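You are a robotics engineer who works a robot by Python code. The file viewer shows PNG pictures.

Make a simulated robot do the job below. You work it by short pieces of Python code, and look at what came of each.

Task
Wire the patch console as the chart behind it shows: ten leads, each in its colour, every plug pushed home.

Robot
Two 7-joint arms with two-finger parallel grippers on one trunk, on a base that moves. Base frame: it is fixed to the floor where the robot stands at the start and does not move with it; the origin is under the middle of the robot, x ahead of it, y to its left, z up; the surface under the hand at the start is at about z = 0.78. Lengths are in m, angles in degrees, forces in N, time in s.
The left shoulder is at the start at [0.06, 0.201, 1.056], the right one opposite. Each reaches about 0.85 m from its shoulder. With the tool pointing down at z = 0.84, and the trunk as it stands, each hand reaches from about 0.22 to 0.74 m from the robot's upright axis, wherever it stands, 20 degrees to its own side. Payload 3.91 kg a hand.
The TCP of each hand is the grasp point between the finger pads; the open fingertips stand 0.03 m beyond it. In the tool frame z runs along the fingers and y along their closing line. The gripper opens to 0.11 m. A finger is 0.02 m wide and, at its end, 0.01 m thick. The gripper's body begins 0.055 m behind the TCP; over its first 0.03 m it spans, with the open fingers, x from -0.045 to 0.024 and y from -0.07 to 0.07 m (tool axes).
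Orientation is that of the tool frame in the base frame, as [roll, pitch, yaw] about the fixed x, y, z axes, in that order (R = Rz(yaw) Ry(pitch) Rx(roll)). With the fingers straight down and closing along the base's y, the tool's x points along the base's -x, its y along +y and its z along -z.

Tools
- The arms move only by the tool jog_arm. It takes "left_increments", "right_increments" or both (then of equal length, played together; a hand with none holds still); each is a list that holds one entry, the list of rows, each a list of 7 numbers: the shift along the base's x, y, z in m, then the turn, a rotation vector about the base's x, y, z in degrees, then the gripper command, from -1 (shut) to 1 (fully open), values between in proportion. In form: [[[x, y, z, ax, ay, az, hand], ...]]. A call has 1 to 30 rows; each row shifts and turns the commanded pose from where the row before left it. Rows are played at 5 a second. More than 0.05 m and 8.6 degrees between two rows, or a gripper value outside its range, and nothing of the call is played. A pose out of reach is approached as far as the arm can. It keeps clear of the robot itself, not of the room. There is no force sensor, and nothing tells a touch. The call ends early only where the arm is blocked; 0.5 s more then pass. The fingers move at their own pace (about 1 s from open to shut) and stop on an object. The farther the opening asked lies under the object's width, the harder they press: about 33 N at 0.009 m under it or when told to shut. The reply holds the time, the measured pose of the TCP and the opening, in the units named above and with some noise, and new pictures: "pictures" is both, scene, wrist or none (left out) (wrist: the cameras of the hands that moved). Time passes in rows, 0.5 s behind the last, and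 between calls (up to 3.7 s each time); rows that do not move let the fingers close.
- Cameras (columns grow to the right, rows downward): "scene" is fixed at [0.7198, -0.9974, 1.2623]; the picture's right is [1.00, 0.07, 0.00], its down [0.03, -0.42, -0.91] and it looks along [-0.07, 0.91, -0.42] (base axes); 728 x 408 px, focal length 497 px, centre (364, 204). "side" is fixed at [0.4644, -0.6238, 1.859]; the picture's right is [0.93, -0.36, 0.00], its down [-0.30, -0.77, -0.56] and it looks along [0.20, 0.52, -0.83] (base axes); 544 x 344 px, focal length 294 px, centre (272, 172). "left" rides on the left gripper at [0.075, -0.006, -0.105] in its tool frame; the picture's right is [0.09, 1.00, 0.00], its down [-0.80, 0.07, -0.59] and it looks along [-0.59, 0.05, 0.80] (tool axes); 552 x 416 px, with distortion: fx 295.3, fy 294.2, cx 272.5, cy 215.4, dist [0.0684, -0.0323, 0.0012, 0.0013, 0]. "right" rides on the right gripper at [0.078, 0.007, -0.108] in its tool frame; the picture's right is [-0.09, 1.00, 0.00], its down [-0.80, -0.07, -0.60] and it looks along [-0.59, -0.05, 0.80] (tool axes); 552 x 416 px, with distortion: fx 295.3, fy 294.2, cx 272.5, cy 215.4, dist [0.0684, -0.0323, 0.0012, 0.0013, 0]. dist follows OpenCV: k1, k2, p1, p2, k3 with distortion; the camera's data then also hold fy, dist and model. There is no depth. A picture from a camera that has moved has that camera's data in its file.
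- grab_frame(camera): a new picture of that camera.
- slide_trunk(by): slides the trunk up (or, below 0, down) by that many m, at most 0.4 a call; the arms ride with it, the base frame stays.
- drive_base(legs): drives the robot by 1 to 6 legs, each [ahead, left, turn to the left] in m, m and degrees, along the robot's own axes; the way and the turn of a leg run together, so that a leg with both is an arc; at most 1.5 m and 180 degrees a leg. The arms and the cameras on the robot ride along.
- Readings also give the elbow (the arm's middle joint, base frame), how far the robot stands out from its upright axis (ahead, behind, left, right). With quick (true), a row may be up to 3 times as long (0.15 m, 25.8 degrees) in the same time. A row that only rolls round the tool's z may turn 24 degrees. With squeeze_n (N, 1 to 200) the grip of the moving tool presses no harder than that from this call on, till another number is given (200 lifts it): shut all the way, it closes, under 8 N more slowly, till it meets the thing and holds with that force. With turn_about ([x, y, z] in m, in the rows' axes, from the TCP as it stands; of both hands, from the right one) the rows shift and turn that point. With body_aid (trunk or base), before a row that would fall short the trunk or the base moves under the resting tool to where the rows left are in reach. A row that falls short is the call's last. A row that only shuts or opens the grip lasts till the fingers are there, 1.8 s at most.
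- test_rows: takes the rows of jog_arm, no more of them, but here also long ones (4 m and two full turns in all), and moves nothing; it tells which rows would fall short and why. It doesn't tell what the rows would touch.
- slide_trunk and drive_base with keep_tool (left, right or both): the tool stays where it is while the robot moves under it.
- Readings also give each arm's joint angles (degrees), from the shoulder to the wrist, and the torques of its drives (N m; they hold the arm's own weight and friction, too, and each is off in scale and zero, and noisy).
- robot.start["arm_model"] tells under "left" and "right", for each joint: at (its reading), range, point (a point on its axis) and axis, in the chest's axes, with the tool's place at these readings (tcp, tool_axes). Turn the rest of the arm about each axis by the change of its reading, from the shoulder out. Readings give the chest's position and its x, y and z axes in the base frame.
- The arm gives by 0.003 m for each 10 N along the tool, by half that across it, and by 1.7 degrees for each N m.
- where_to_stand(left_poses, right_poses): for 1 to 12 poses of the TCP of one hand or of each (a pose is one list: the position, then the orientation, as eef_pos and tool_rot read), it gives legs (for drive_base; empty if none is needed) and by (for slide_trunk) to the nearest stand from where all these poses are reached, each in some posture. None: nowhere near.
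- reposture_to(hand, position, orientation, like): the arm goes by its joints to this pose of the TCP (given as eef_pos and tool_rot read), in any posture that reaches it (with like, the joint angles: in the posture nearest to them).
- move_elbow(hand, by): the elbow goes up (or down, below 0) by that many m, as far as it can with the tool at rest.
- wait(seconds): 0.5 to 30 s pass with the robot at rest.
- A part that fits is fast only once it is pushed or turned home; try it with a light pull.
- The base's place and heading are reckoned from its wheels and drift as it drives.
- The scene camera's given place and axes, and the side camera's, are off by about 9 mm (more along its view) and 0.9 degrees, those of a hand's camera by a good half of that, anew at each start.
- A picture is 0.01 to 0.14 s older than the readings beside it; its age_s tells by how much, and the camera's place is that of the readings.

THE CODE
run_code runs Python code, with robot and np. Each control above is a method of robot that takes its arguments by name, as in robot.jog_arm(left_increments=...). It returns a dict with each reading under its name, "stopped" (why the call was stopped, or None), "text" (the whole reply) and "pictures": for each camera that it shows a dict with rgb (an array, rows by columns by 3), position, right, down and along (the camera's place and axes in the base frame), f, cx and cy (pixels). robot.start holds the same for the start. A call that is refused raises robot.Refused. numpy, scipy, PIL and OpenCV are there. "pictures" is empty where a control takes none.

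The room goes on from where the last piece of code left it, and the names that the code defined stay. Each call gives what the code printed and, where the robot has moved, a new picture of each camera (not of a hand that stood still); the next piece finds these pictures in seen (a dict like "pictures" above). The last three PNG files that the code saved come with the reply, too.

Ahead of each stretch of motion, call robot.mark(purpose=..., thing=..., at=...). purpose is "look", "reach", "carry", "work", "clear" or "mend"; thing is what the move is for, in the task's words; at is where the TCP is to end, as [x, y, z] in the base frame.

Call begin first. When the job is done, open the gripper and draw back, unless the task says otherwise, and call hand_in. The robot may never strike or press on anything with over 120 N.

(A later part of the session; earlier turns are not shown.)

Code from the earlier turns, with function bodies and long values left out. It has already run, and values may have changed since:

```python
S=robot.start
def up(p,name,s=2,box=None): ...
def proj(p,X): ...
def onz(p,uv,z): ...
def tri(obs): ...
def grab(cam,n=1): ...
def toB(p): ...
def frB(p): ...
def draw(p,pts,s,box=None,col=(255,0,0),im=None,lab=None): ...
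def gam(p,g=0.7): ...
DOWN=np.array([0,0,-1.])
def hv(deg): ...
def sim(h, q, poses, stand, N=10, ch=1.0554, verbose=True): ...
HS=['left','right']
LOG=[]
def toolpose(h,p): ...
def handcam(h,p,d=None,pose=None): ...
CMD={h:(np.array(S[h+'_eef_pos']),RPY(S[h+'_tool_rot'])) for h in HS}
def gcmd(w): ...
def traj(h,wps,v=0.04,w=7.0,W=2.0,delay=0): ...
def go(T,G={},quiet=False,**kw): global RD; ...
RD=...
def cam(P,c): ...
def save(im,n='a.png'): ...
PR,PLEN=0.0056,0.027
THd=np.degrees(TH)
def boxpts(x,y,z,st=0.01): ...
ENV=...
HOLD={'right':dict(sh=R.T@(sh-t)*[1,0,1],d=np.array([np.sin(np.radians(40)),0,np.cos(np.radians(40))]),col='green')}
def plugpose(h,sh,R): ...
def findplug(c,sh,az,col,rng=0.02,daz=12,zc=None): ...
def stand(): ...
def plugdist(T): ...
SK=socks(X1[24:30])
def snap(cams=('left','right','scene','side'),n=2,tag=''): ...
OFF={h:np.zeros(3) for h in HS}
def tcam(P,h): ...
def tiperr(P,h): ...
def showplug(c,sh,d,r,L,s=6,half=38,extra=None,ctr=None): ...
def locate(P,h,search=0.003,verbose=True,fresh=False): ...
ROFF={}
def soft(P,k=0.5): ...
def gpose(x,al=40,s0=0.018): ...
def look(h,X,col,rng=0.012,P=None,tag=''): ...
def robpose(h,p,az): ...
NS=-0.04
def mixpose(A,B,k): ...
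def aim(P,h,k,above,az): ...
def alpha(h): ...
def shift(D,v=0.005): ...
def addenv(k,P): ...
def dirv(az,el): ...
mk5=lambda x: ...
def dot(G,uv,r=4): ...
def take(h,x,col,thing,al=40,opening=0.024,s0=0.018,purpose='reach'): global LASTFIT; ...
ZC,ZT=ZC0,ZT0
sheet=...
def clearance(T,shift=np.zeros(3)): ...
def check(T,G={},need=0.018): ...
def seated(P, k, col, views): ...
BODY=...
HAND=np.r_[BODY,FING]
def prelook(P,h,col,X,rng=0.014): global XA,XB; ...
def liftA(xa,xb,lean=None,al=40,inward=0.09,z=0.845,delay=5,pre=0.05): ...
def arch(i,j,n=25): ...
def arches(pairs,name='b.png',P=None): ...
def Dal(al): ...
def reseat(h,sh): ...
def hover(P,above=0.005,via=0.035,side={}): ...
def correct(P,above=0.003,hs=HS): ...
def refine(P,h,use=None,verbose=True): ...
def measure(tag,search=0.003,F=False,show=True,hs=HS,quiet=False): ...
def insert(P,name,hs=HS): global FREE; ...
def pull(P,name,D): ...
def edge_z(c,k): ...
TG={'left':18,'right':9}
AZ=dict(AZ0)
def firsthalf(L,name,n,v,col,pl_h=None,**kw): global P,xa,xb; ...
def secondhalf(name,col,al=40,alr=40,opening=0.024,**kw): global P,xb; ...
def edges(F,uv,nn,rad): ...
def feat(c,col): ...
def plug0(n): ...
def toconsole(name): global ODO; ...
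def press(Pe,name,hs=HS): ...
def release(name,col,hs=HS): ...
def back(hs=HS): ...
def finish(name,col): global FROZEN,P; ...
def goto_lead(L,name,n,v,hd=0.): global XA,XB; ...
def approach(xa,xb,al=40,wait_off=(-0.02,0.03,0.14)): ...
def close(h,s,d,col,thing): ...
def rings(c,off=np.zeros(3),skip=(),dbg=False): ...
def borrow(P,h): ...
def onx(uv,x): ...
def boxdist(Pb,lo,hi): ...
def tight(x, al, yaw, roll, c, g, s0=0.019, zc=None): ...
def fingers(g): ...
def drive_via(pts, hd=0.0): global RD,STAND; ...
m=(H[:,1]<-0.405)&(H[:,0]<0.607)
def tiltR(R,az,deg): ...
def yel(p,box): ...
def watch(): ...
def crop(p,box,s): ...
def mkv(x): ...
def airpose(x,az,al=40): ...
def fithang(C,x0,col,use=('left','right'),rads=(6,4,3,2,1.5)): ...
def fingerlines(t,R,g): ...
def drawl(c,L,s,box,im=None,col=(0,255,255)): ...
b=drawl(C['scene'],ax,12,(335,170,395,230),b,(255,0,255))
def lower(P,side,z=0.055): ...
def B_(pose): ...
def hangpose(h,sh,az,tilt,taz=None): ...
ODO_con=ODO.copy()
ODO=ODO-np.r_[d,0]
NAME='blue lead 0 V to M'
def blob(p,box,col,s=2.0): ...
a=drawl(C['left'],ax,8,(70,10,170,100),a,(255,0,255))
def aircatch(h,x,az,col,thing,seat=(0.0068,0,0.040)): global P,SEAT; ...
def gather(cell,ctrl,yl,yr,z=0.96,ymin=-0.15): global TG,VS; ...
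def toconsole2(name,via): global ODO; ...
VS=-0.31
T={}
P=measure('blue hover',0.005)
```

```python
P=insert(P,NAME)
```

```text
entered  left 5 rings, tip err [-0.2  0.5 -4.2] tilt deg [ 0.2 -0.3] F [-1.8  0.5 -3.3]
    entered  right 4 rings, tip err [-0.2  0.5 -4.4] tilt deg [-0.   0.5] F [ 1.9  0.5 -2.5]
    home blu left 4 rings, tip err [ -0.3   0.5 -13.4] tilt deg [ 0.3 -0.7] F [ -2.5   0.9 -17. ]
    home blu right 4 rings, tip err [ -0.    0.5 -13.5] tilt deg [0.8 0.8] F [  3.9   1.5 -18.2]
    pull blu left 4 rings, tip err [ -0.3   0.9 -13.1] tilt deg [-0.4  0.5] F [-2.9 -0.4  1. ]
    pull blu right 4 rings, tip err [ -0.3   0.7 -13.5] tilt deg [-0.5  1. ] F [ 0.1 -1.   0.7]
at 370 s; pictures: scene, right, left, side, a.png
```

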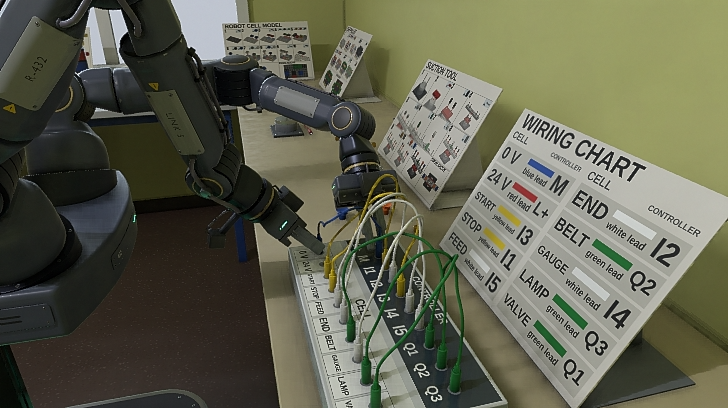

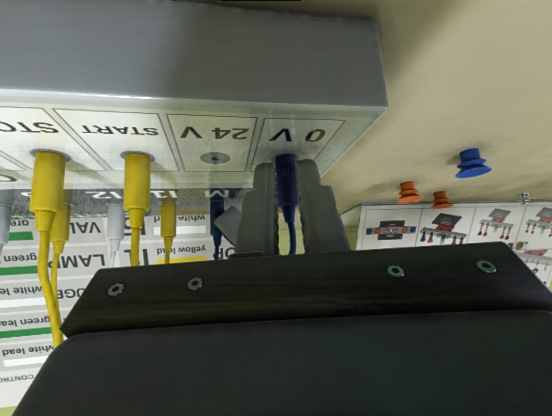

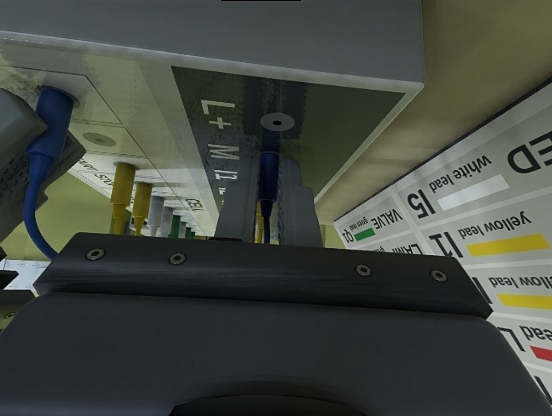

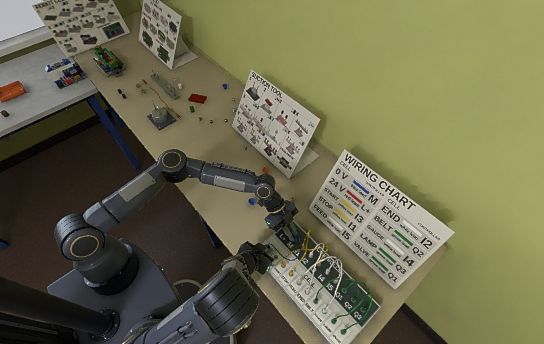

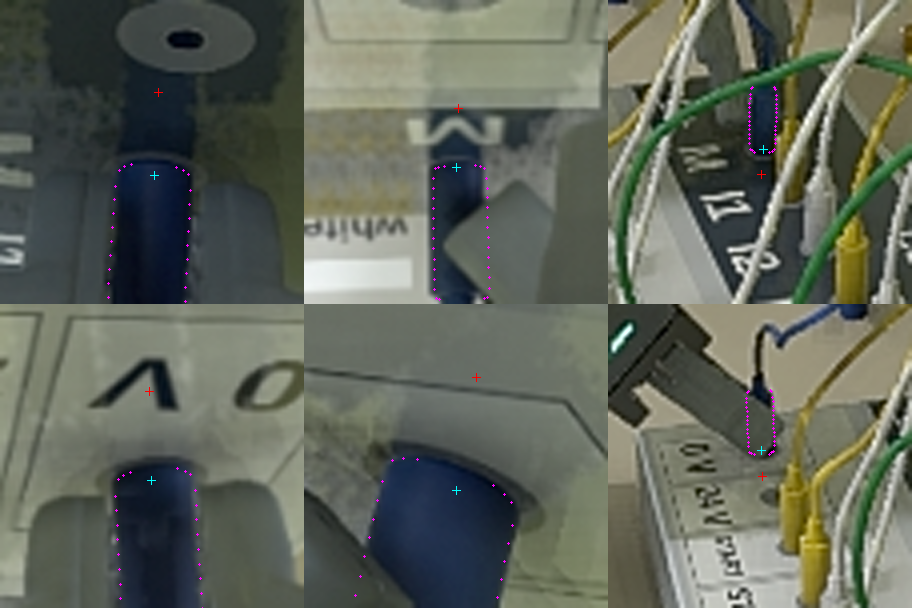

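```python
P2=snap(HS,n=8,tag='blue check')
for h in HS: locate(P2,h,verbose=True)
for k,col in ((11,'blue'),(0,'blue'),(12,'yellow'),(2,'yellow')):
    print(k,[seated(P2,k,col,[tcam(P2,h)]) for h in HS],[seated(P2,k,'any',[tcam(P2,h)]) for h in HS])
save([showplug(gam(tcam(P2,h),0.6),SK[k],DOWN,PR,PLEN,s=7,half=32) for h,k in (('left',11),('right',11),('right',12))])
```

```text
left [1, 10, 0, 11] rms px 0.07 shift mm [-2.3 -8.   2.4] deg [ 0.1  -0.15 -0.59] sd [0.1 0.2 0.1]
right [1, 0, 2, 3] rms px 0.04 shift mm [ 1.  -4.2 -0.6] deg [-0.14  0.09 -0.95] sd [0.2 0.1 0.1]
11 [np.float64(0.6), np.float64(0.7)] [np.float64(0.1), np.float64(0.5)]
0 [np.float64(0.4), np.float64(0.4)] [np.float64(0.2), np.float64(0.1)]
12 [np.float64(-0.2), np.float64(0.4)] [np.float64(-0.2), np.float64(0.3)]
2 [np.float64(0.2), np.float64(0.2)] [np.float64(-0.3), np.float64(0.1)]
at 370 s; pictures: a.png
```

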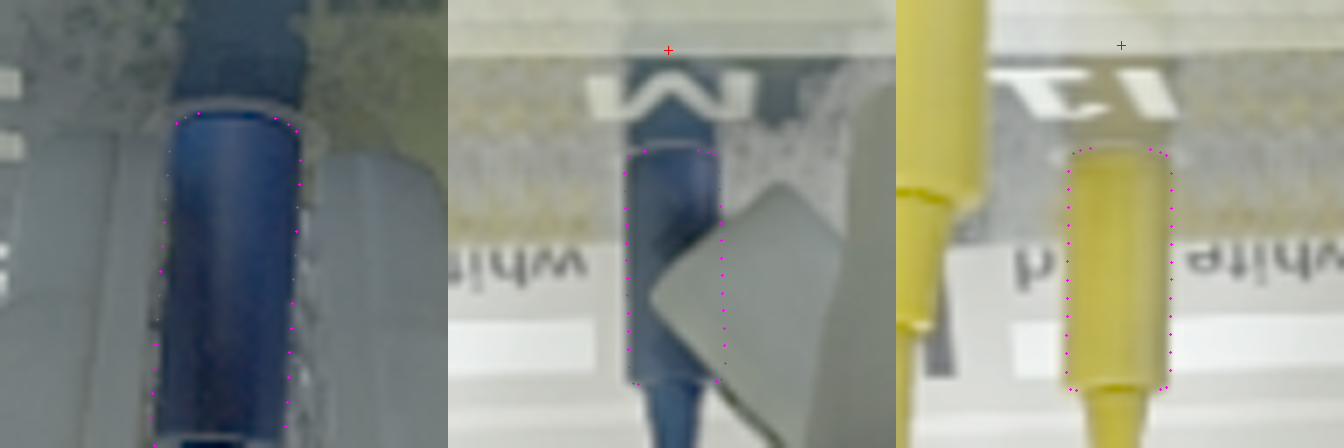

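```python
finish(NAME,'blue'); print(toB(stand()[0]),{h:toB(CMD[h][0]) for h in HS})
save([crop(P['side'],(245,190,345,320),6),crop(P['scene'],(285,140,441,296),5)],'c.png')
```

```text
relaxed F [array([-2.9, -1.5, -2.3]), array([ 1.8,  0.5, -5. ])]
seated gap mm [np.float64(0.8), np.float64(0.4)]
t 374.1 8 rows
left err mm [ 0.3 -1.3  1.5] deg [-0.2 -0.2 -0.2] gap 0.0253 q [ 21.  74.  66.  70. -51.  60. -52.]
right err mm [ 3.2  1.2 -2.3] deg [0.  0.1 0.1] gap 0.0254 q [ -7.  20.   1. 140.  28. -23. -45.]
after [[np.float64(0.5), np.float64(-0.2)], [np.float64(0.5), np.float64(0.1)]]
[-0.0464 -0.3119  0.    ] {'left': array([ 0.5483, -0.3198,  0.9368]), 'right': array([ 0.3663, -0.4584,  0.9372])}
at 374 s; pictures: scene, right, left, side, b.png, c.png
```

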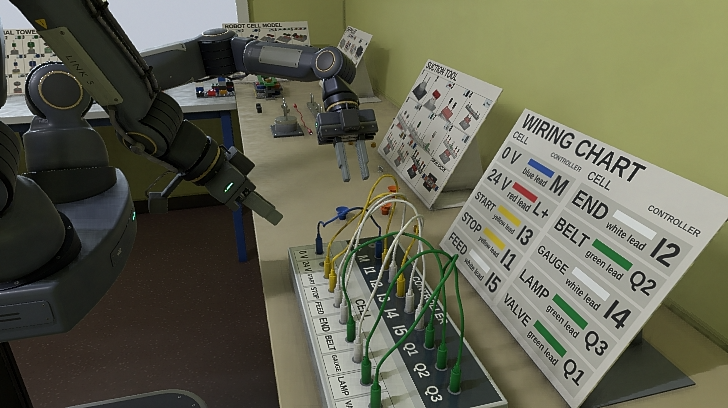

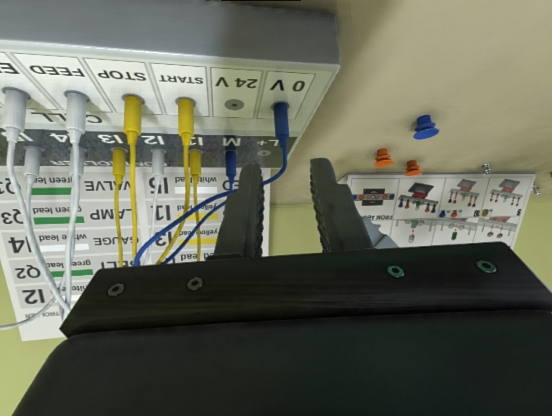

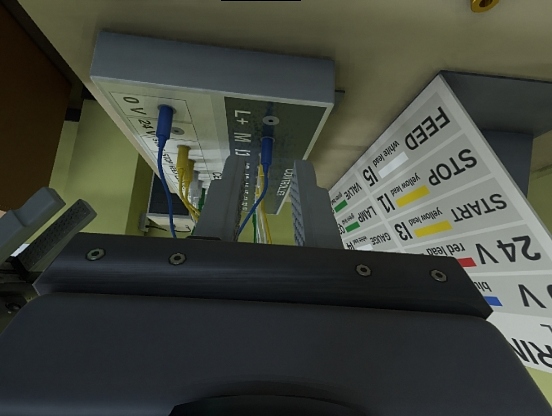

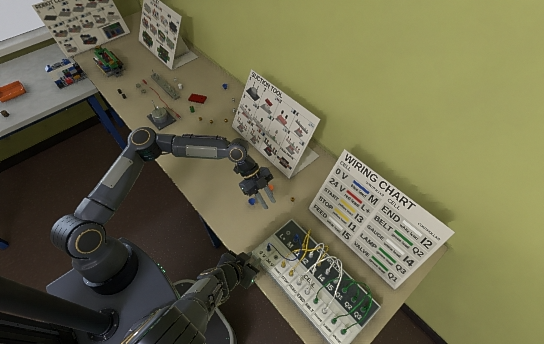

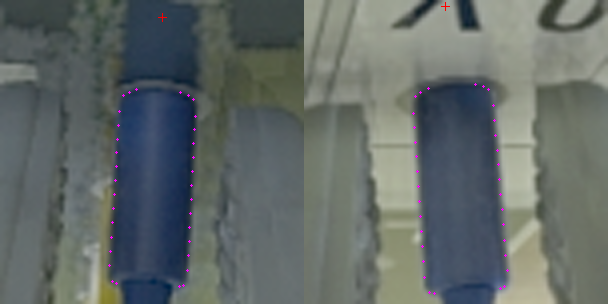

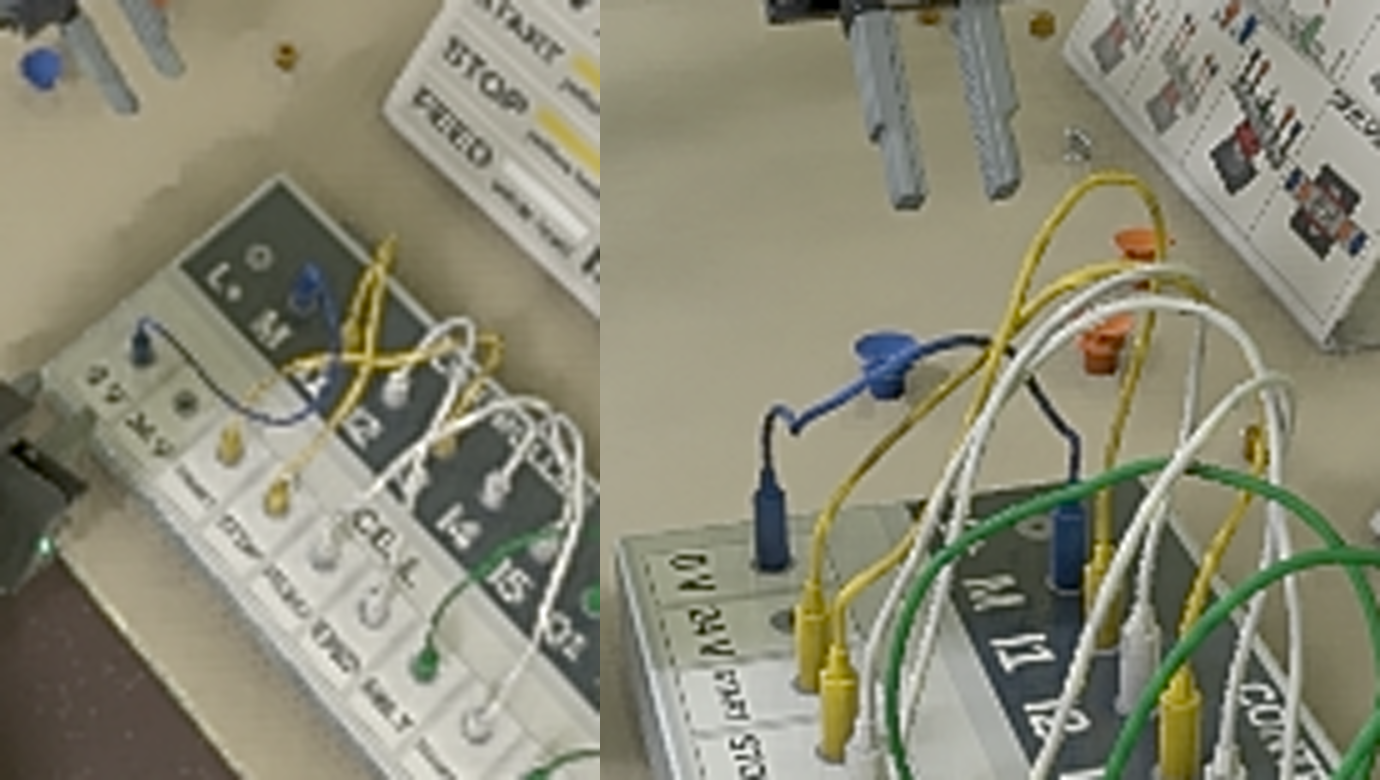

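```python
ODO=(OFF['left']+OFF['right'])/2*[1,1,0]; ODO_con=ODO.copy(); print(toB(ODO))
ODO=np.zeros(3); XB=plug0('Rb'); XA=plug0('Ra'); ODO=ODO_con.copy()
for al in (40,45,50):
    g=gpose(XB,al,0.018 if al<43 else 0.019); print(al,toB(g[0])); clearance({'left':[g,(g[0]+[0,0,0.06],g[1])]})
g=gpose(XB,45,0.019)
HOLD['left']=dict(sh=np.array([0.0066,0,0.0403]),d=Dal(45),col='red',al=45)
top=hangpose('left',(0.585,0.46,1.105),98,24,-105)
mid=plugpose('left',frB((0.579,0.68,0.955)),mixpose(g,top,0.4)[1])
for st in [(-0.04,0.25,0),(-0.04,0.32,0)]:
    catch=hangpose('left',(st[0]+0.53,st[1]-0.09,1.205),104,37,-128); print(st)
    q=sim('left',np.array(RD['left_joint angles'],float),[B_((g[0]+[0,0,0.05],g[1])),B_(g),B_(mid),B_(top),B_(catch)],st,N=14)
Pold=[p for p in LOG if p['tag']=='blue loop'][0]
up(gam(Pold['left']),'a.png',2)
Pold=[p for p in LOG if p['tag']=='pre Bb'][0]
print([ (k,len(v)) for k,v in ENV.items()])
up(gam(P['side']),'b.png',8,(100,55,200,135))
```

```text
[-0.0012 -0.0059  0.    ]
40 [0.5795 0.749  0.809 ]
{'l-bench': (0.036, 0), 'l-bar': (0.021, 0), 'l-small': (0.011, 0), 'hands': (0.959, 1)}
45 [0.5795 0.7504 0.8104]
{'l-bench': (0.044, 0), 'l-bar': (0.021, 0), 'l-small': (0.015, 0), 'hands': (0.972, 1)}
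50 [0.5795 0.7529 0.8116]
{'l-bar': (0.021, 0), 'l-small': (0.02, 0), 'hands': (0.987, 0)}
(-0.04, 0.25, 0)
left [0.58 0.75 0.86] [ 27.  67.  27.  52. -95.  77. -69.] step 4 err 0.0 min j6 64 elbow [0.3  0.63 1.13]
left [0.58 0.75 0.81] [ 28.  73.  25.  49. -97.  74. -67.] step 0 err 0.0 min j6 74 elbow [0.3  0.63 1.1 ]
left [0.577 0.661 0.991] [ 29.  53.  45.  54. -73.  85. -79.] step 2 err 0.0 min j6 74 elbow [0.25 0.64 1.2 ]
left [0.578 0.469 1.144] [ 23.  49.  64.  47. -46.  92. -68.] step 2 err 0.0 min j6 86 elbow [0.25 0.62 1.23]
left [0.47  0.165 1.24 ] [-14.  41.  58.  65. -61.  79. -26.] step 5 err 0.0 min j6 77 elbow [0.23 0.49 1.31]
(-0.04, 0.32, 0)
left [0.58 0.75 0.86] [ 22.  67.  26.  58. -94.  81. -62.] step 4 err 0.0 min j6 64 elbow [0.31 0.67 1.14]
left [0.58 0.75 0.81] [ 22.  72.  25.  55. -96.  78. -59.] step 0 err 0.0 min j6 78 elbow [0.32 0.67 1.11]
left [0.577 0.661 0.991] [ 23.  53.  44.  60. -72.  87. -69.] step 2 err 0.0 min j6 79 elbow [0.27 0.69 1.21]
left [0.578 0.469 1.144] [ 16.  50.  63.  50. -47.  88. -60.] step 2 err 0.0 min j6 87 elbow [0.27 0.66 1.24]
left [0.47  0.235 1.24 ] [-14.  41.  58.  65. -61.  79. -26.] step 3 err 0.0 min j6 78 elbow [0.23 0.56 1.31]
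[('wchart', 1290), ('schart', 1260), ('chart3', 1260), ('console', 2302), ('bench', 6000), ('wall', 6464), ('cups', 168), ('toolbase', 508), ('bar', 840), ('spacer', 162), ('small', 236), ('arches', 280)]
at 374 s; pictures: a.png, b.png
```

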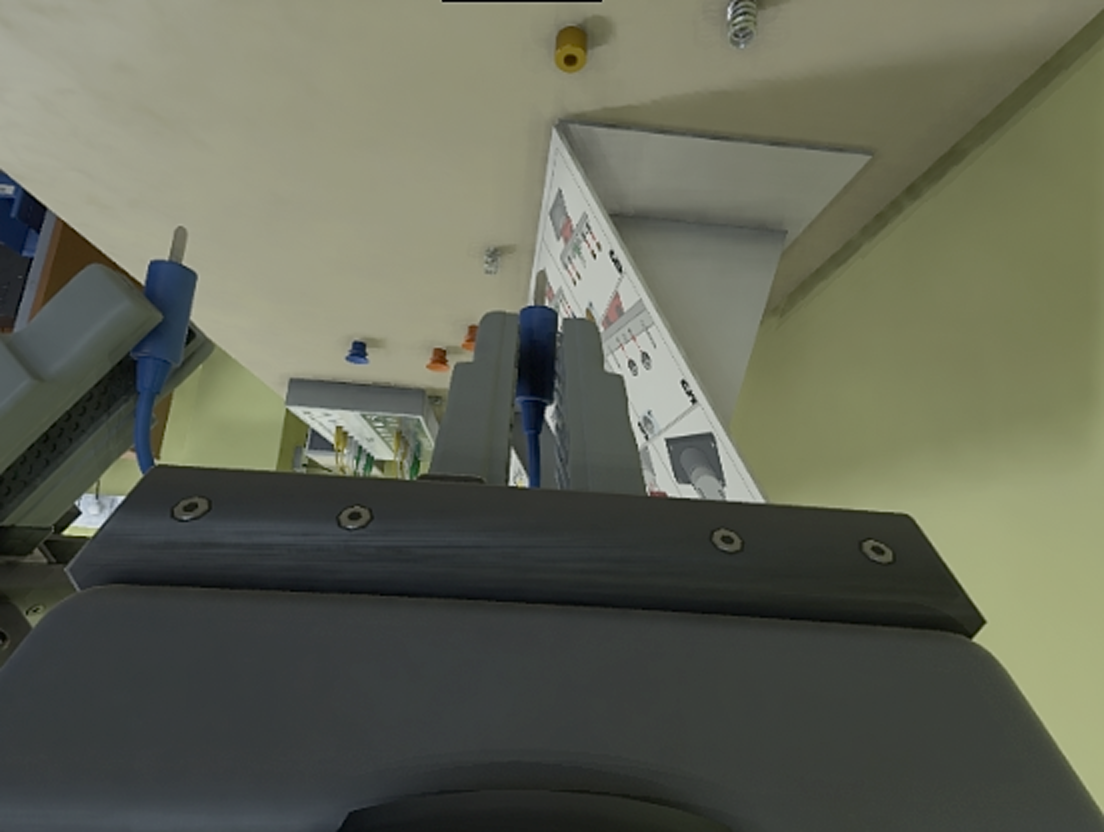

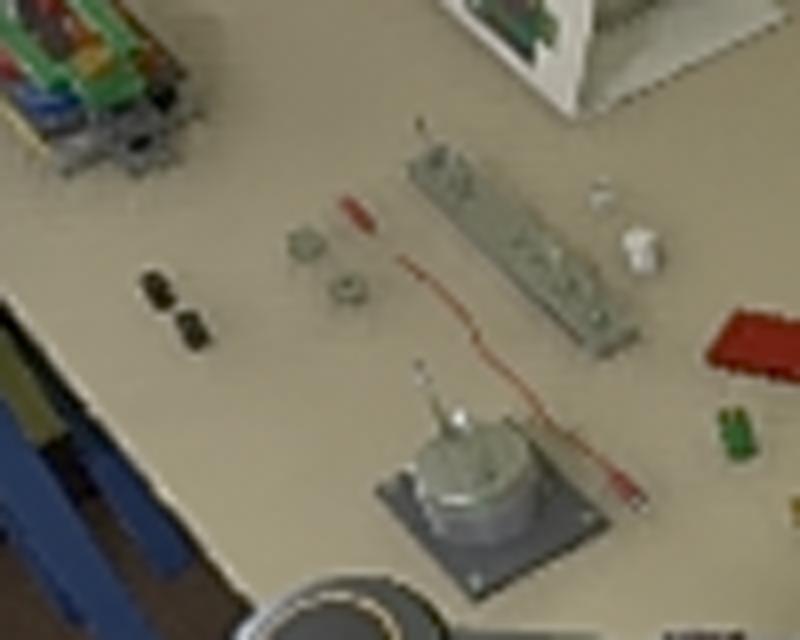

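```python
P=snap(('scene','side'),n=10,tag='red area'); c=cam(P,'side')
for uv in [(305,243),(348,290),(357,215),(157,290),(192,328)]:
    print(uv,toB(onz(c,np.array(uv)/8+[100,55]-.5,ZT+0.008)))
print(np.unique(toB(ENV['small']).round(1),axis=0)); S=toB(ENV['small']); m=(S[:,0]<0.6); print(S[m].min(0),S[m].max(0))
a=crop(P['side'],(120,62,170,107),16); b=crop(P['scene'],(270,85,330,139),13)
save([a[:700],b[:700]])
for p in LOG:
    if p['tag'] in('blue hanging 2','blue loop','at B'): print(p['tag'],[k for k in p if k in('left','right')])
```

```text
(305, 243) [0.537  0.7652 0.7897]
(348, 290) [0.5361 0.6994 0.7897]
(357, 215) [0.5784 0.7685 0.7897]
(157, 290) [0.4383 0.788  0.7897]
(192, 328) [0.4391 0.7351 0.7897]
[[0.7 0.5 0.8]
 [0.8 0.5 0.8]
 [0.9 0.3 0.8]
 [0.9 0.4 0.8]
 [1.  0.1 0.8]]
Traceback (most recent call last):
  File "code147", line 4, in <module>
    print(np.unique(toB(ENV['small']).round(1),axis=0)); S=toB(ENV['small']); m=(S[:,0]<0.6); print(S[m].min(0),S[m].max(0))
                                                                                                    ~~~~~~~~^^^
ValueError: zero-size array to reduction operation minimum which has no identity
at 374 s; pictures: none, as the robot has not moved
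```

```python
S=ENV['small']; m=(S[:,0]<0.6); print(S[m].min(0),S[m].max(0))
robot.mark(purpose='reach',thing='far plug of the red lead',at=list(map(float,g[0])))
drive_via([(-0.03,0.275)])
P=snap(tag='at R',n=3); soft(P,0.8)
XB=plug0('Rb'); XA=plug0('Ra')
known=np.array([frB(p) for p in [(0.65,0.311,.787),(0.68,0.258,.787),(0.74,0.216,.787),(0.704,0.01,0.79),(0.685,-0.156,0.79),(0.638,-0.24,.79),(0.541,-0.239,.79)]])-ODO
save([draw(gam(cam(P,h)),proj(cam(P,h),list(known)+[np.r_[XA[:2],ZC]]),2) for h in HS],'a.png')
```

```text
[0.527 0.69  0.781] [0.547 0.71  0.815]
legs [[0.017, 0.593, 0.0]] stopped None at [-0.0298  0.2886  0.    ] -0.07
left err mm [ 0.6 -7.9  0.7] deg [-0.2 -0.2 -0.5] gap 0.0253 q [ 21.  74.  66.  70. -51.  60. -52.]
right err mm [ 0.  -5.8 -0.9] deg [-0.   0.1 -0.2] gap 0.0254 q [ -7.  20.   1. 140.  28. -23. -45.]
at 378 s; pictures: scene, right, left, side
```

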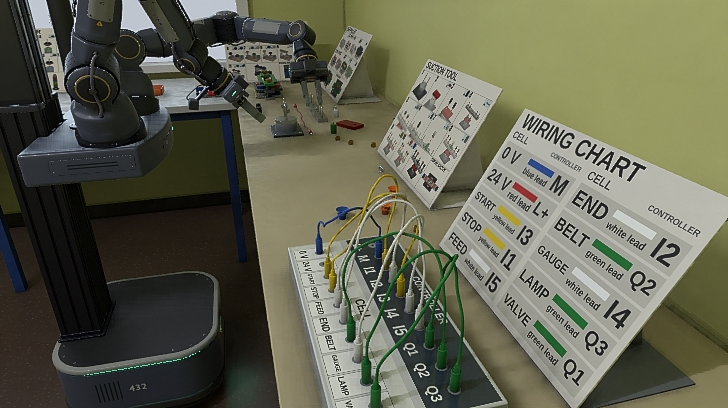

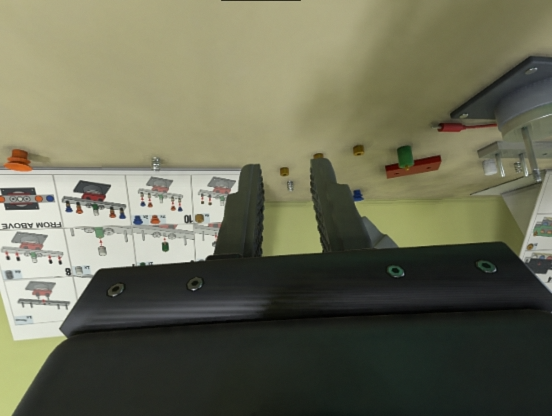

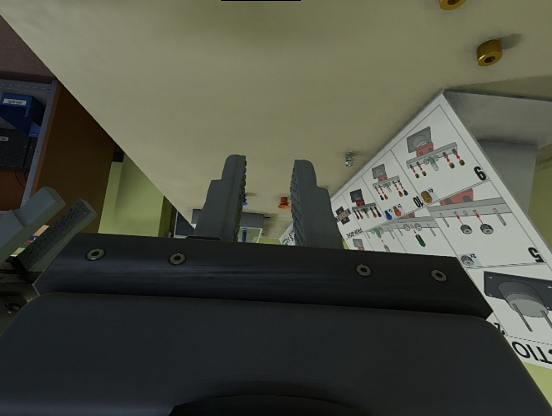

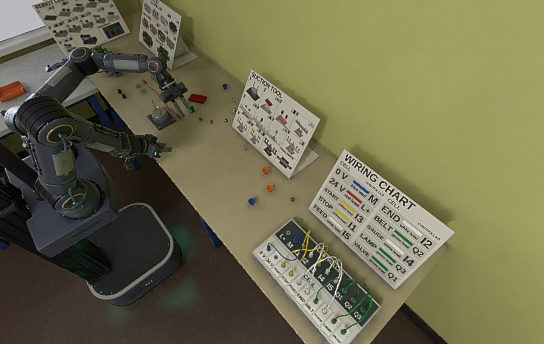

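```python
cl,cr=cam(P,'left'),cam(P,'right')
a=onz(cl,np.array((488.,52.)),0.787); print('nut (0.74,0.216) seen at',toB(a+ODO))
X,res=tri([(cl,np.array((488.,52.))),(cr,np.array((284.,171.5)))]); print(toB(X+ODO),res)
xa,e=findplug(cr,XA,XA[2],'red',0.03,4); print('Ra',toB(np.r_[xa[:2]-XA[:2],0])*1e3,xa[3:],e)
save([showplug(cr,np.r_[xa[:2],ZC],hv(xa[2]),xa[3],xa[4],s=6)])
d=(a-(frB([0.74,0.216,0.787])-ODO))[:2]; print(toB(np.r_[d,0]))
addenv('thumb',np.concatenate([boxpts((n-.015,n+.015),(v-.015,v+.015),(0.781,0.80),0.005) for n,v in ((0.537,0.765),(0.536,0.699))]))
XB[:2]+=d; g=gpose(XB,45,0.019); pre=(g[0]+[0,0,0.07]+frB([0.003,0,0]),g[1]); M=mixpose(CMD['left'],pre,0.5); M=(M[0]+[0,0,0.04]+frB([0.01,0,0]),M[1])
T={'left':traj('left',[M,pre],w=7.5,v=0.035)}
check(T); clearance(T,shift=np.r_[-d,0]+ODO)
```

```text
nut (0.74,0.216) seen at [0.7314 0.2279 0.787 ]
[0.732  0.2273 0.7865] [array([-0. ,  0.2]), array([ 0. , -0.1])]
Ra [-15.4748   3.9569   0.    ] [0.0053 0.0269] 0.05033966966842573
[-0.0086  0.0119  0.    ]
{'hands': (0.165, 0), 'l-bar': (0.046, 17)}
17 rows: every row is in reach
{'hands': (0.165, 0), 'l-bar': (0.04, 17)}
at 378 s; pictures: scene, side, a.png
```

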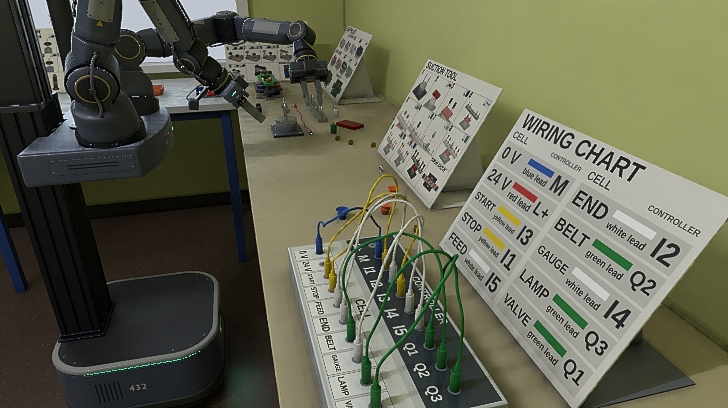

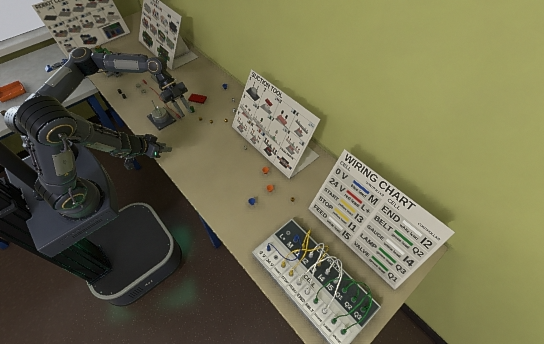

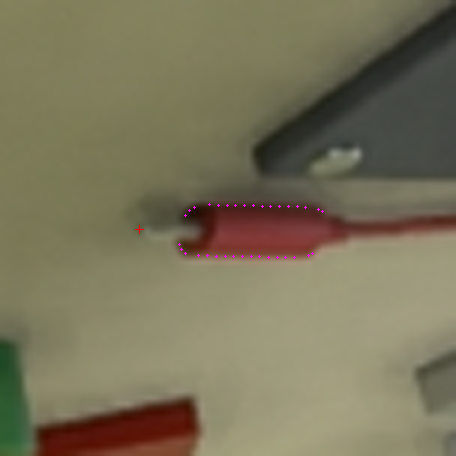

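```python
ODO=ODO-np.r_[d,0]
robot.mark(purpose='reach',thing='far plug of the red lead',at=list(map(float,g[0])))
go(T,{'left':gcmd(0.02)})
P,xb,e,im=look('left',XB,'red',0.02,tag='pre Rb'); soft(P); save([im]); print(xb[2]-THd); up(gam(P['left']),'b.png',2)
```

```text
t 381.4 17 rows
left err mm [1.1 0.3 0.3] deg [-0.7  0.1  0.2] gap 0.0195 q [ 27.  62.  28.  61. -94.  79. -65.]
right err mm [ 1.2 -0.5  0.2] deg [-0.1 -0.   0. ] gap 0.0254 q [ -7.  20.   1. 140.  28. -23. -45.]
left plug [  0.2654   0.9493 108.231    0.0049   0.0274] rms 0.12 moved mm [-5.3  4.6]
88.76458040103358
at 381 s; pictures: scene, left, side, a.png, b.png
```

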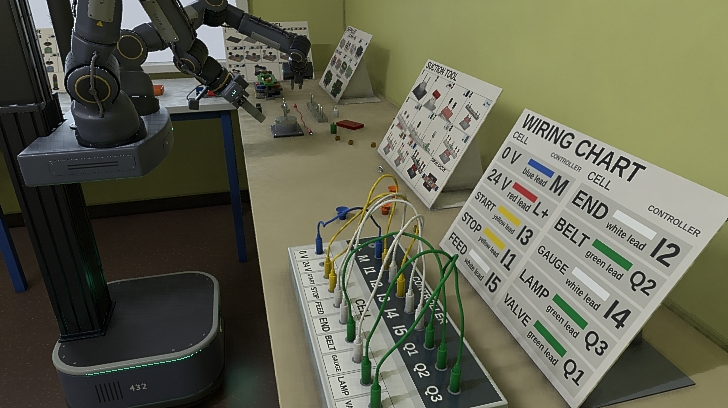

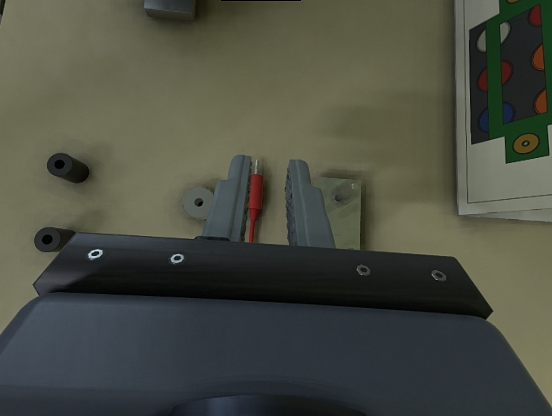

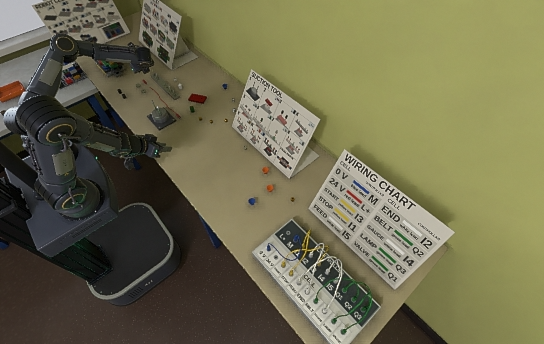

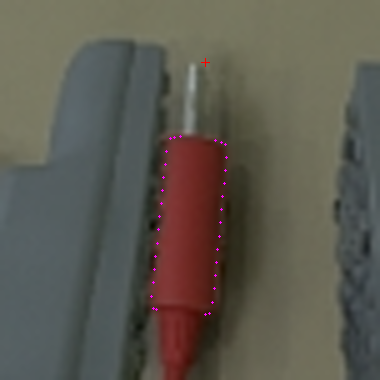

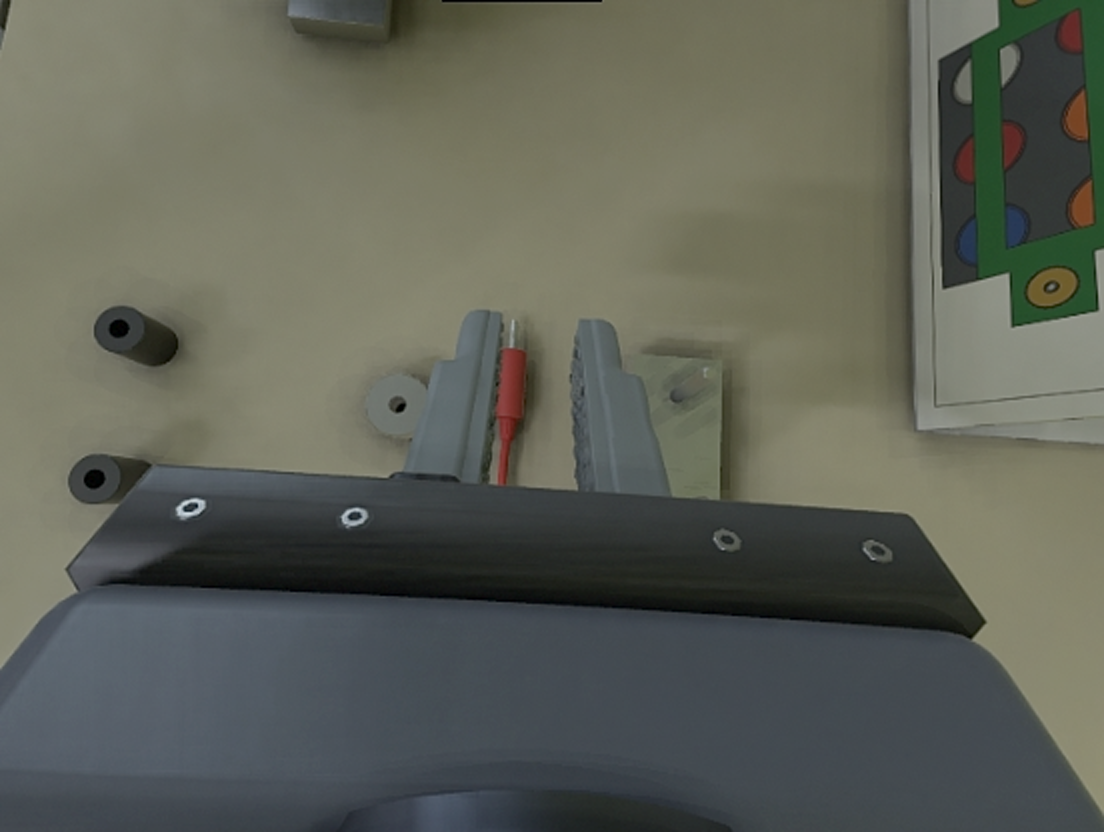

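```python
S=ENV['bar']; 
for v0 in np.arange(0.52,0.81,0.02):
    m=(S[:,1]>=v0)&(S[:,1]<v0+0.02); 
    if m.any(): print(round(v0,2),S[m,0].min().round(3),S[m,0].max().round(3),S[m,2].max().round(3),end=' | ')
g=gpose(xb,45,0.019); H=toB(HAND[:len(BODY)]@g[1].T+g[0]+ODO+frB([0.005,-0.004,0])); m=H[:,0]>0.628
print('\nbody over bar: lowest',H[m][H[m,2].argmin()])
Pold=[p for p in LOG if p['tag']=='red area'][0]; c=cam(Pold,'scene')
pts=np.array([frB([0.645,v,z]) for v in (0.55,0.66,0.77) for z in (0.795,0.815,0.835)])
a=draw(gam(c),proj(c,pts),14,(295,85,340,130))
Pb=[p for p in LOG if p['tag']=='pre Bb'][0]; b=crop(Pb['left'],(0,60,126,375),2)
save([a,b])
```

```text
0.52 0.63 0.662 0.792 | 0.54 0.63 0.662 0.835 | 0.56 0.63 0.662 0.835 | 0.58 0.63 0.662 0.835 | 0.6 0.63 0.662 0.792 | 0.62 0.63 0.662 0.792 | 0.64 0.63 0.662 0.792 | 0.66 0.63 0.662 0.792 | 0.68 0.63 0.662 0.792 | 0.7 0.63 0.662 0.792 | 0.72 0.63 0.662 0.835 | 0.74 0.63 0.662 0.835 | 0.76 0.63 0.662 0.835 | 0.78 0.63 0.662 0.792 | 
body over bar: lowest [0.6372 0.6939 0.8324]
at 381 s; pictures: a.png
```

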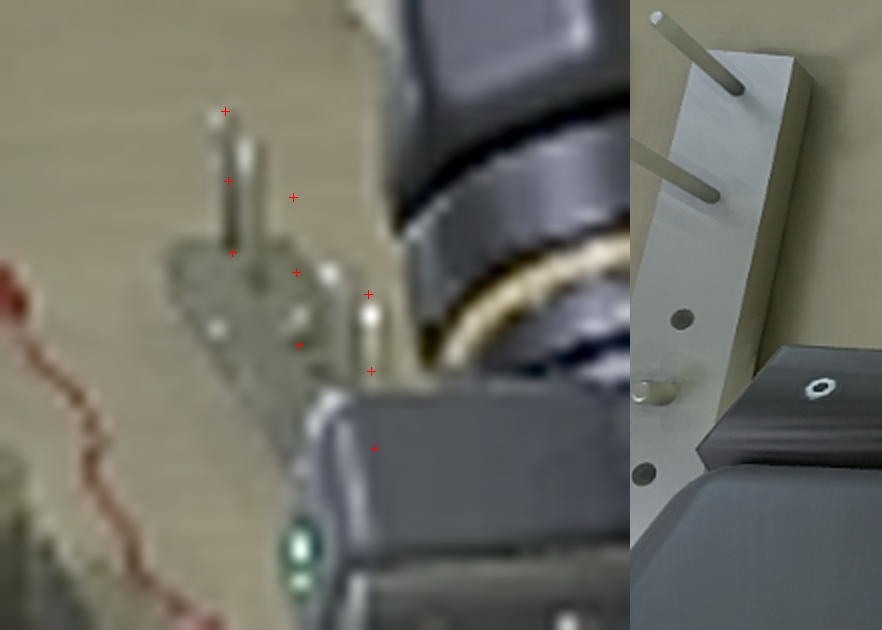

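```python
xb[:2]+=frB([-0.0006,0,0])[:2]; xb[2]+=1.0
im=take('left',xb,'red','far plug of the red lead',al=45,opening=0.021,s0=0.019); save([im]); print(HOLD['left'])
```

```text
left before closing: ahead of corner 17.8, above corner 4.1, side 1.3 mm, daz 0.7, size 5.6 x 27.2, rms 0.06
gap 0.0105
left seat mm [ 5.9  0.  40.1] change [-0.2  0.   0. ] tilt [0.  0.4] pts [34] rms 0.15
{'sh': array([0.0059, 0.    , 0.0401]), 'd': array([ 0.7077, -0.005 ,  0.7065]), 'col': 'red', 'sh0': array([0.006 , 0.    , 0.0401]), 'd0': array([0.7071, 0.    , 0.7071]), 'al': 45}
at 384 s; pictures: scene, left, side, a.png
```

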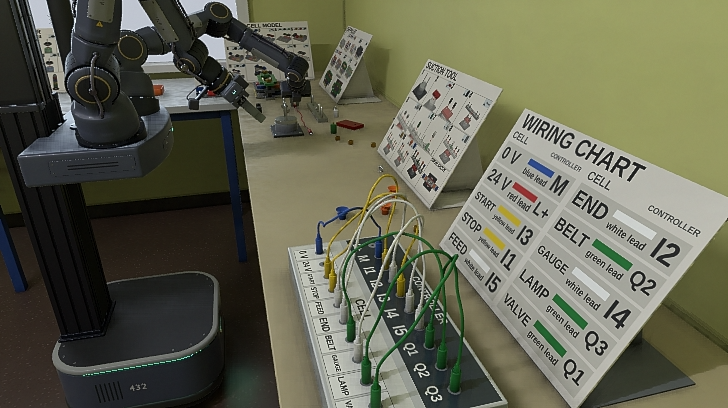

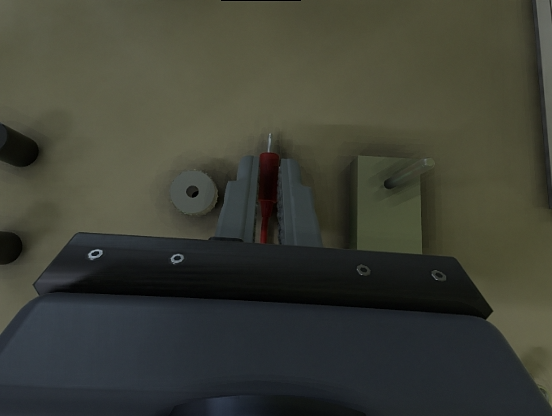

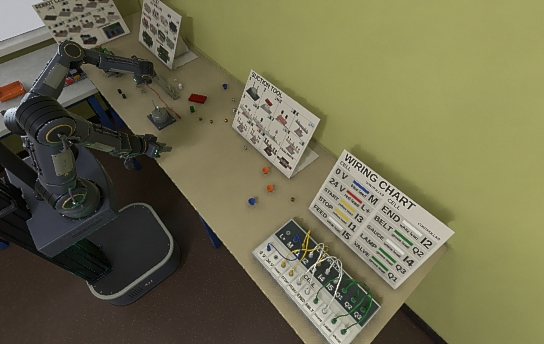

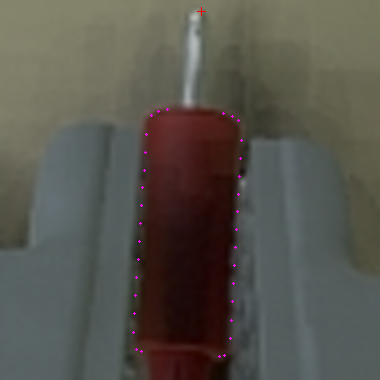

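```python
p0,R0=CMD['left']; sh0=toB(p0+R0@HOLD['left']['sh']); print(sh0)
SEAT=np.array([0.0068,0,0.040]); rs=toB(CMD['right'][0]+CMD['right'][1]@SEAT); print('right seat',rs)
n0,v0=sh0[:2]
top=hangpose('left',(n0+0.012,v0-0.322,1.10),98,27,-100)
W1=(p0+[0,0,0.045]+frB([0,-0.008,0]),R0)
W2=plugpose('left',frB((n0+0.003,v0-0.10,0.955)),mixpose(W1,top,0.4)[1])
W3=plugpose('left',frB((n0+0.008,v0-0.2265,1.048)),mixpose(W1,top,0.78)[1])
W4=hangpose('left',(n0+0.012,v0-0.365,1.165),100,32,-110)
catch=hangpose('left',(rs[0]+0.105,rs[1]+0.068,1.21),104,42,-124)
T={'left':traj('left',[W1+(0.022,),W2+(0.035,),W3+(0.033,),top+(0.025,),W4+(0.021,),catch+(0.032,)],w=7,W=5.3)}
hp=catch[0]+catch[1]@HOLD['left']['sh']+hv(THd-107)*0.066-[0,0,0.303]; print(toB(hp))
P=snap(HS,n=1,tag='red held')
print(proj(handcam('left',P['left'],pose=catch),[hp,hp+[0,0,.027]]),proj(cam(P,'right'),[hp,hp+[0,0,.027]]))
ok=check(T,need=0.0); m=clearance(T,shift=ODO+frB([0.005,-0.004,0])); print(len(T['left']),ok)
```

```text
[0.5661 0.8054 0.7862]
right seat [0.4039 0.1493 0.9018]
[0.4896 0.1542 0.907 ]
[[131.5542  50.3744]
 [137.0551  60.2136]] [[268.2759 203.0858]
 [270.3604 234.3648]]
{'l-bench': (0.044, 0), 'l-bar': (0.022, 0), 'l-small': (0.011, 0), 'l-thumb': (0.001, 1), 'hands': (0.204, 32)}
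32 rows: every row is in reach
{'l-bench': (0.044, 0), 'l-bar': (0.022, 0), 'l-small': (0.015, 0), 'l-thumb': (0.001, 1), 'hands': (0.204, 32)}
33 True
at 384 s; pictures: scene, side
```

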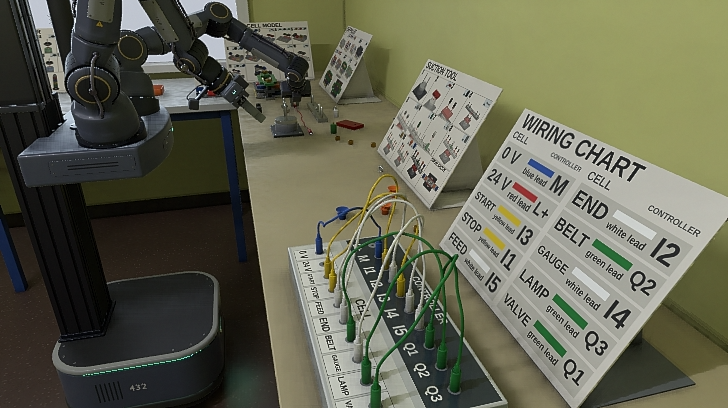

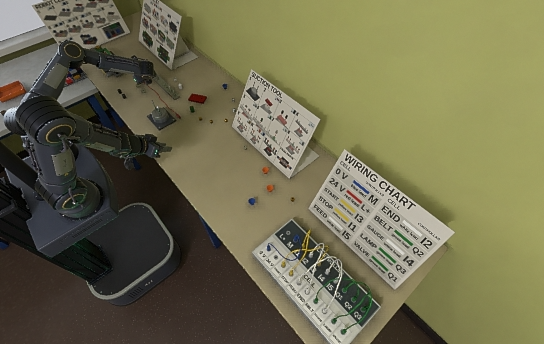

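```python
T={'left':traj('left',[W1+(0.025,),W2+(0.038,),W3+(0.036,),top+(0.027,),W4+(0.024,),catch+(0.035,)],w=7.5,W=5.3)}
print(len(T['left'])); assert len(T['left'])<=31 and check(T,need=0.0)
NAME='red lead 24 V to L+'
robot.mark(purpose='carry',thing='red lead, lifted by its far plug',at=list(map(float,catch[0])))
go(T)
```

```text
31
{'l-bench': (0.044, 0), 'l-bar': (0.022, 0), 'l-small': (0.011, 0), 'l-thumb': (0.001, 1), 'hands': (0.204, 30)}
30 rows: every row is in reach
t 390.8 30 rows
left err mm [1.7 2.6 3. ] deg [-0.3  0.1 -0.2] gap 0.0104 q [-16.  41.  57.  62. -63.  84. -29.]
right err mm [ 0.8 -0.8  0.5] deg [ 0.  -0.1  0. ] gap 0.0254 q [ -7.  20.   1. 140.  28. -23. -45.]
at 391 s; pictures: scene, left, side
```

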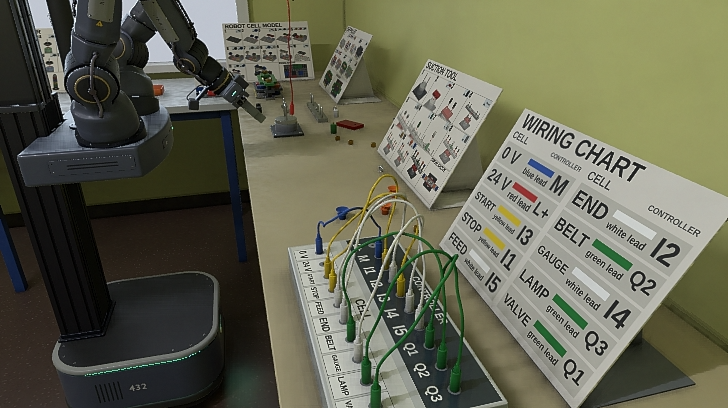

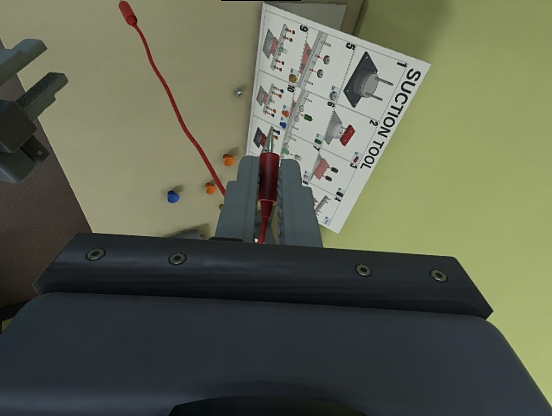

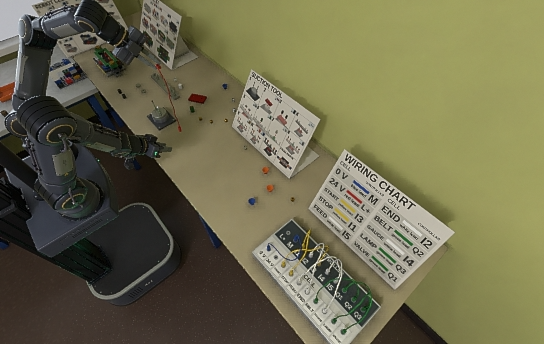

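```python
print(blob(grab('left'),(80,0,190,110),'red').round(1))
for i in range(2):
    r=robot.wait(seconds=0.5); print(r['time'],blob(grab('left'),(80,0,190,110),'red').round(1))
P=snap(HS,n=3,tag='red hanging'); save([gam(P['left'])['rgb'],gam(P['right'])['rgb']])
```

```text
[135.6  47.8]
394.4 [136.2  49.5]
394.9 [136.   49.1]
at 395 s; pictures: scene, side, a.png
```

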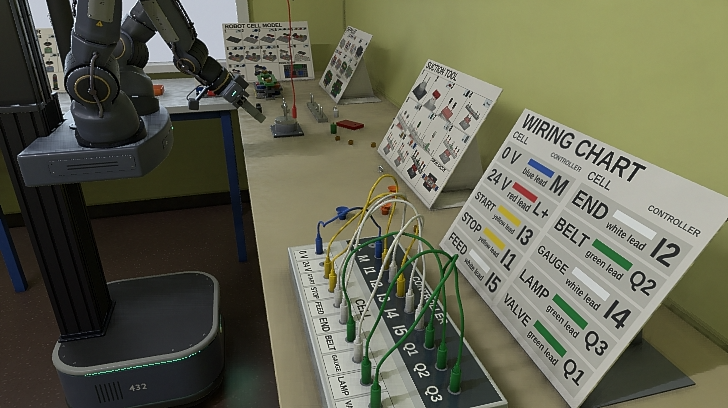

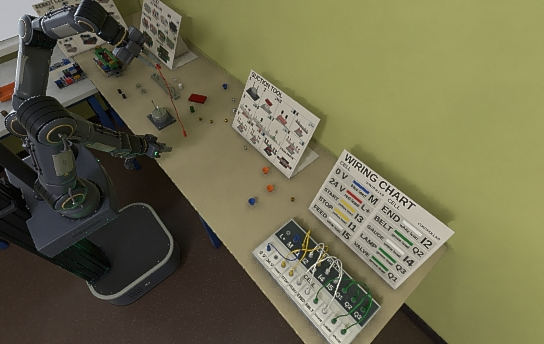

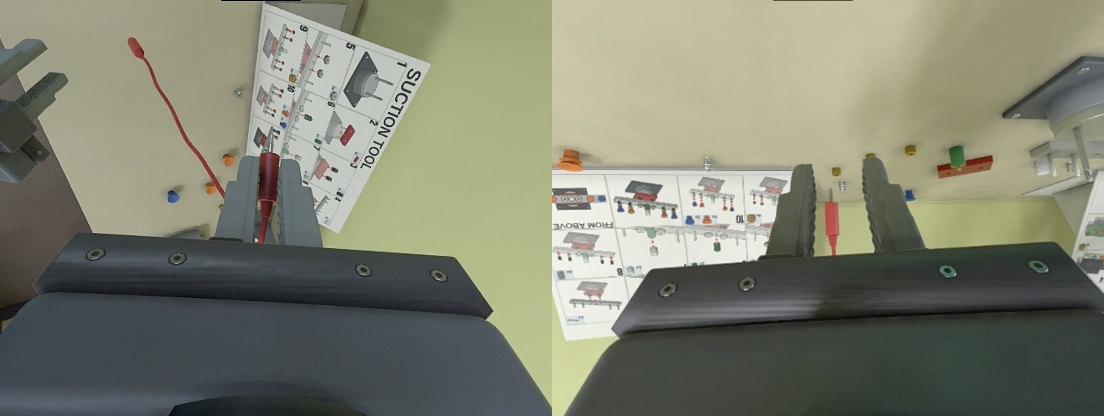

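```python
C={k:cam(P,k) for k in HS}
X,res=tri([(C['left'],np.array([135.5,47.5])),(C['right'],np.array([279.5,218.5]))]); print(toB(X),res)
XH,e=fithang(C,np.r_[X-[0,0,PLEN/2],0,0],'red',rads=(4,3,2,1.5))
ims=[showplug(C[k],*mkv(XH),s=5,half=35) for k in HS]
assert e<0.3
AZ['right']=-170; HOLD['right']['al']=40
gp,gR=airpose(XH,-170); u=hv(-170+THd)
T={'right':traj('right',[(gp+u*0.028,gR,0.015)],w=5)}
assert check(T,need=0.015)
robot.mark(purpose='reach',thing='hanging plug of the red lead',at=list(map(float,gp)))
go(T,{'right':gcmd(0.028)})
P=snap(HS,n=3,tag='before hanging red'); C={k:cam(P,k) for k in HS}
x,e=fithang(C,XH,'red'); x1,e1=fithang(C,x,'red',('right',),(2,1.5))
t,R=toolpose('right',P['right']); L=fingerlines(t,R,RD['right_finger_gap']); ax=[np.array([x[:3],x[:3]-mkv(x)[1]*0.04])]
a=drawl(C['left'],L,8,(60,0,160,90)); a=drawl(C['left'],ax,8,(60,0,160,90),a,(255,0,255))
save(ims+[showplug(C[k],*mkv(x),s=5,half=35) for k in HS]); save(a,'b.png')
```

```text
[0.4941 0.1626 0.9195] [array([-0.5, -1. ]), array([-1.1,  0.6])]
hang [0.4933 0.1635 0.9061] [-1.2  0.8] 0.2
{'hands': (0.141, 7)}
7 rows: every row is in reach
t 396.8 7 rows
left err mm [1.6 2.6 3. ] deg [-0.3  0.1 -0.2] gap 0.0104 q [-16.  41.  57.  62. -63.  84. -29.]
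right err mm [ 1.4 -3.  -0.2] deg [ 0.  -0.1  0.2] gap 0.0276 q [-21.  26. -12. 127.  49. -14. -57.]
hang [0.4929 0.1624 0.9062] [-1.5  0.4] 0.23
hang [0.4899 0.1619 0.9074] [2.4 1.4] 0.11
at 397 s; pictures: scene, right, side, a.png, b.png
```

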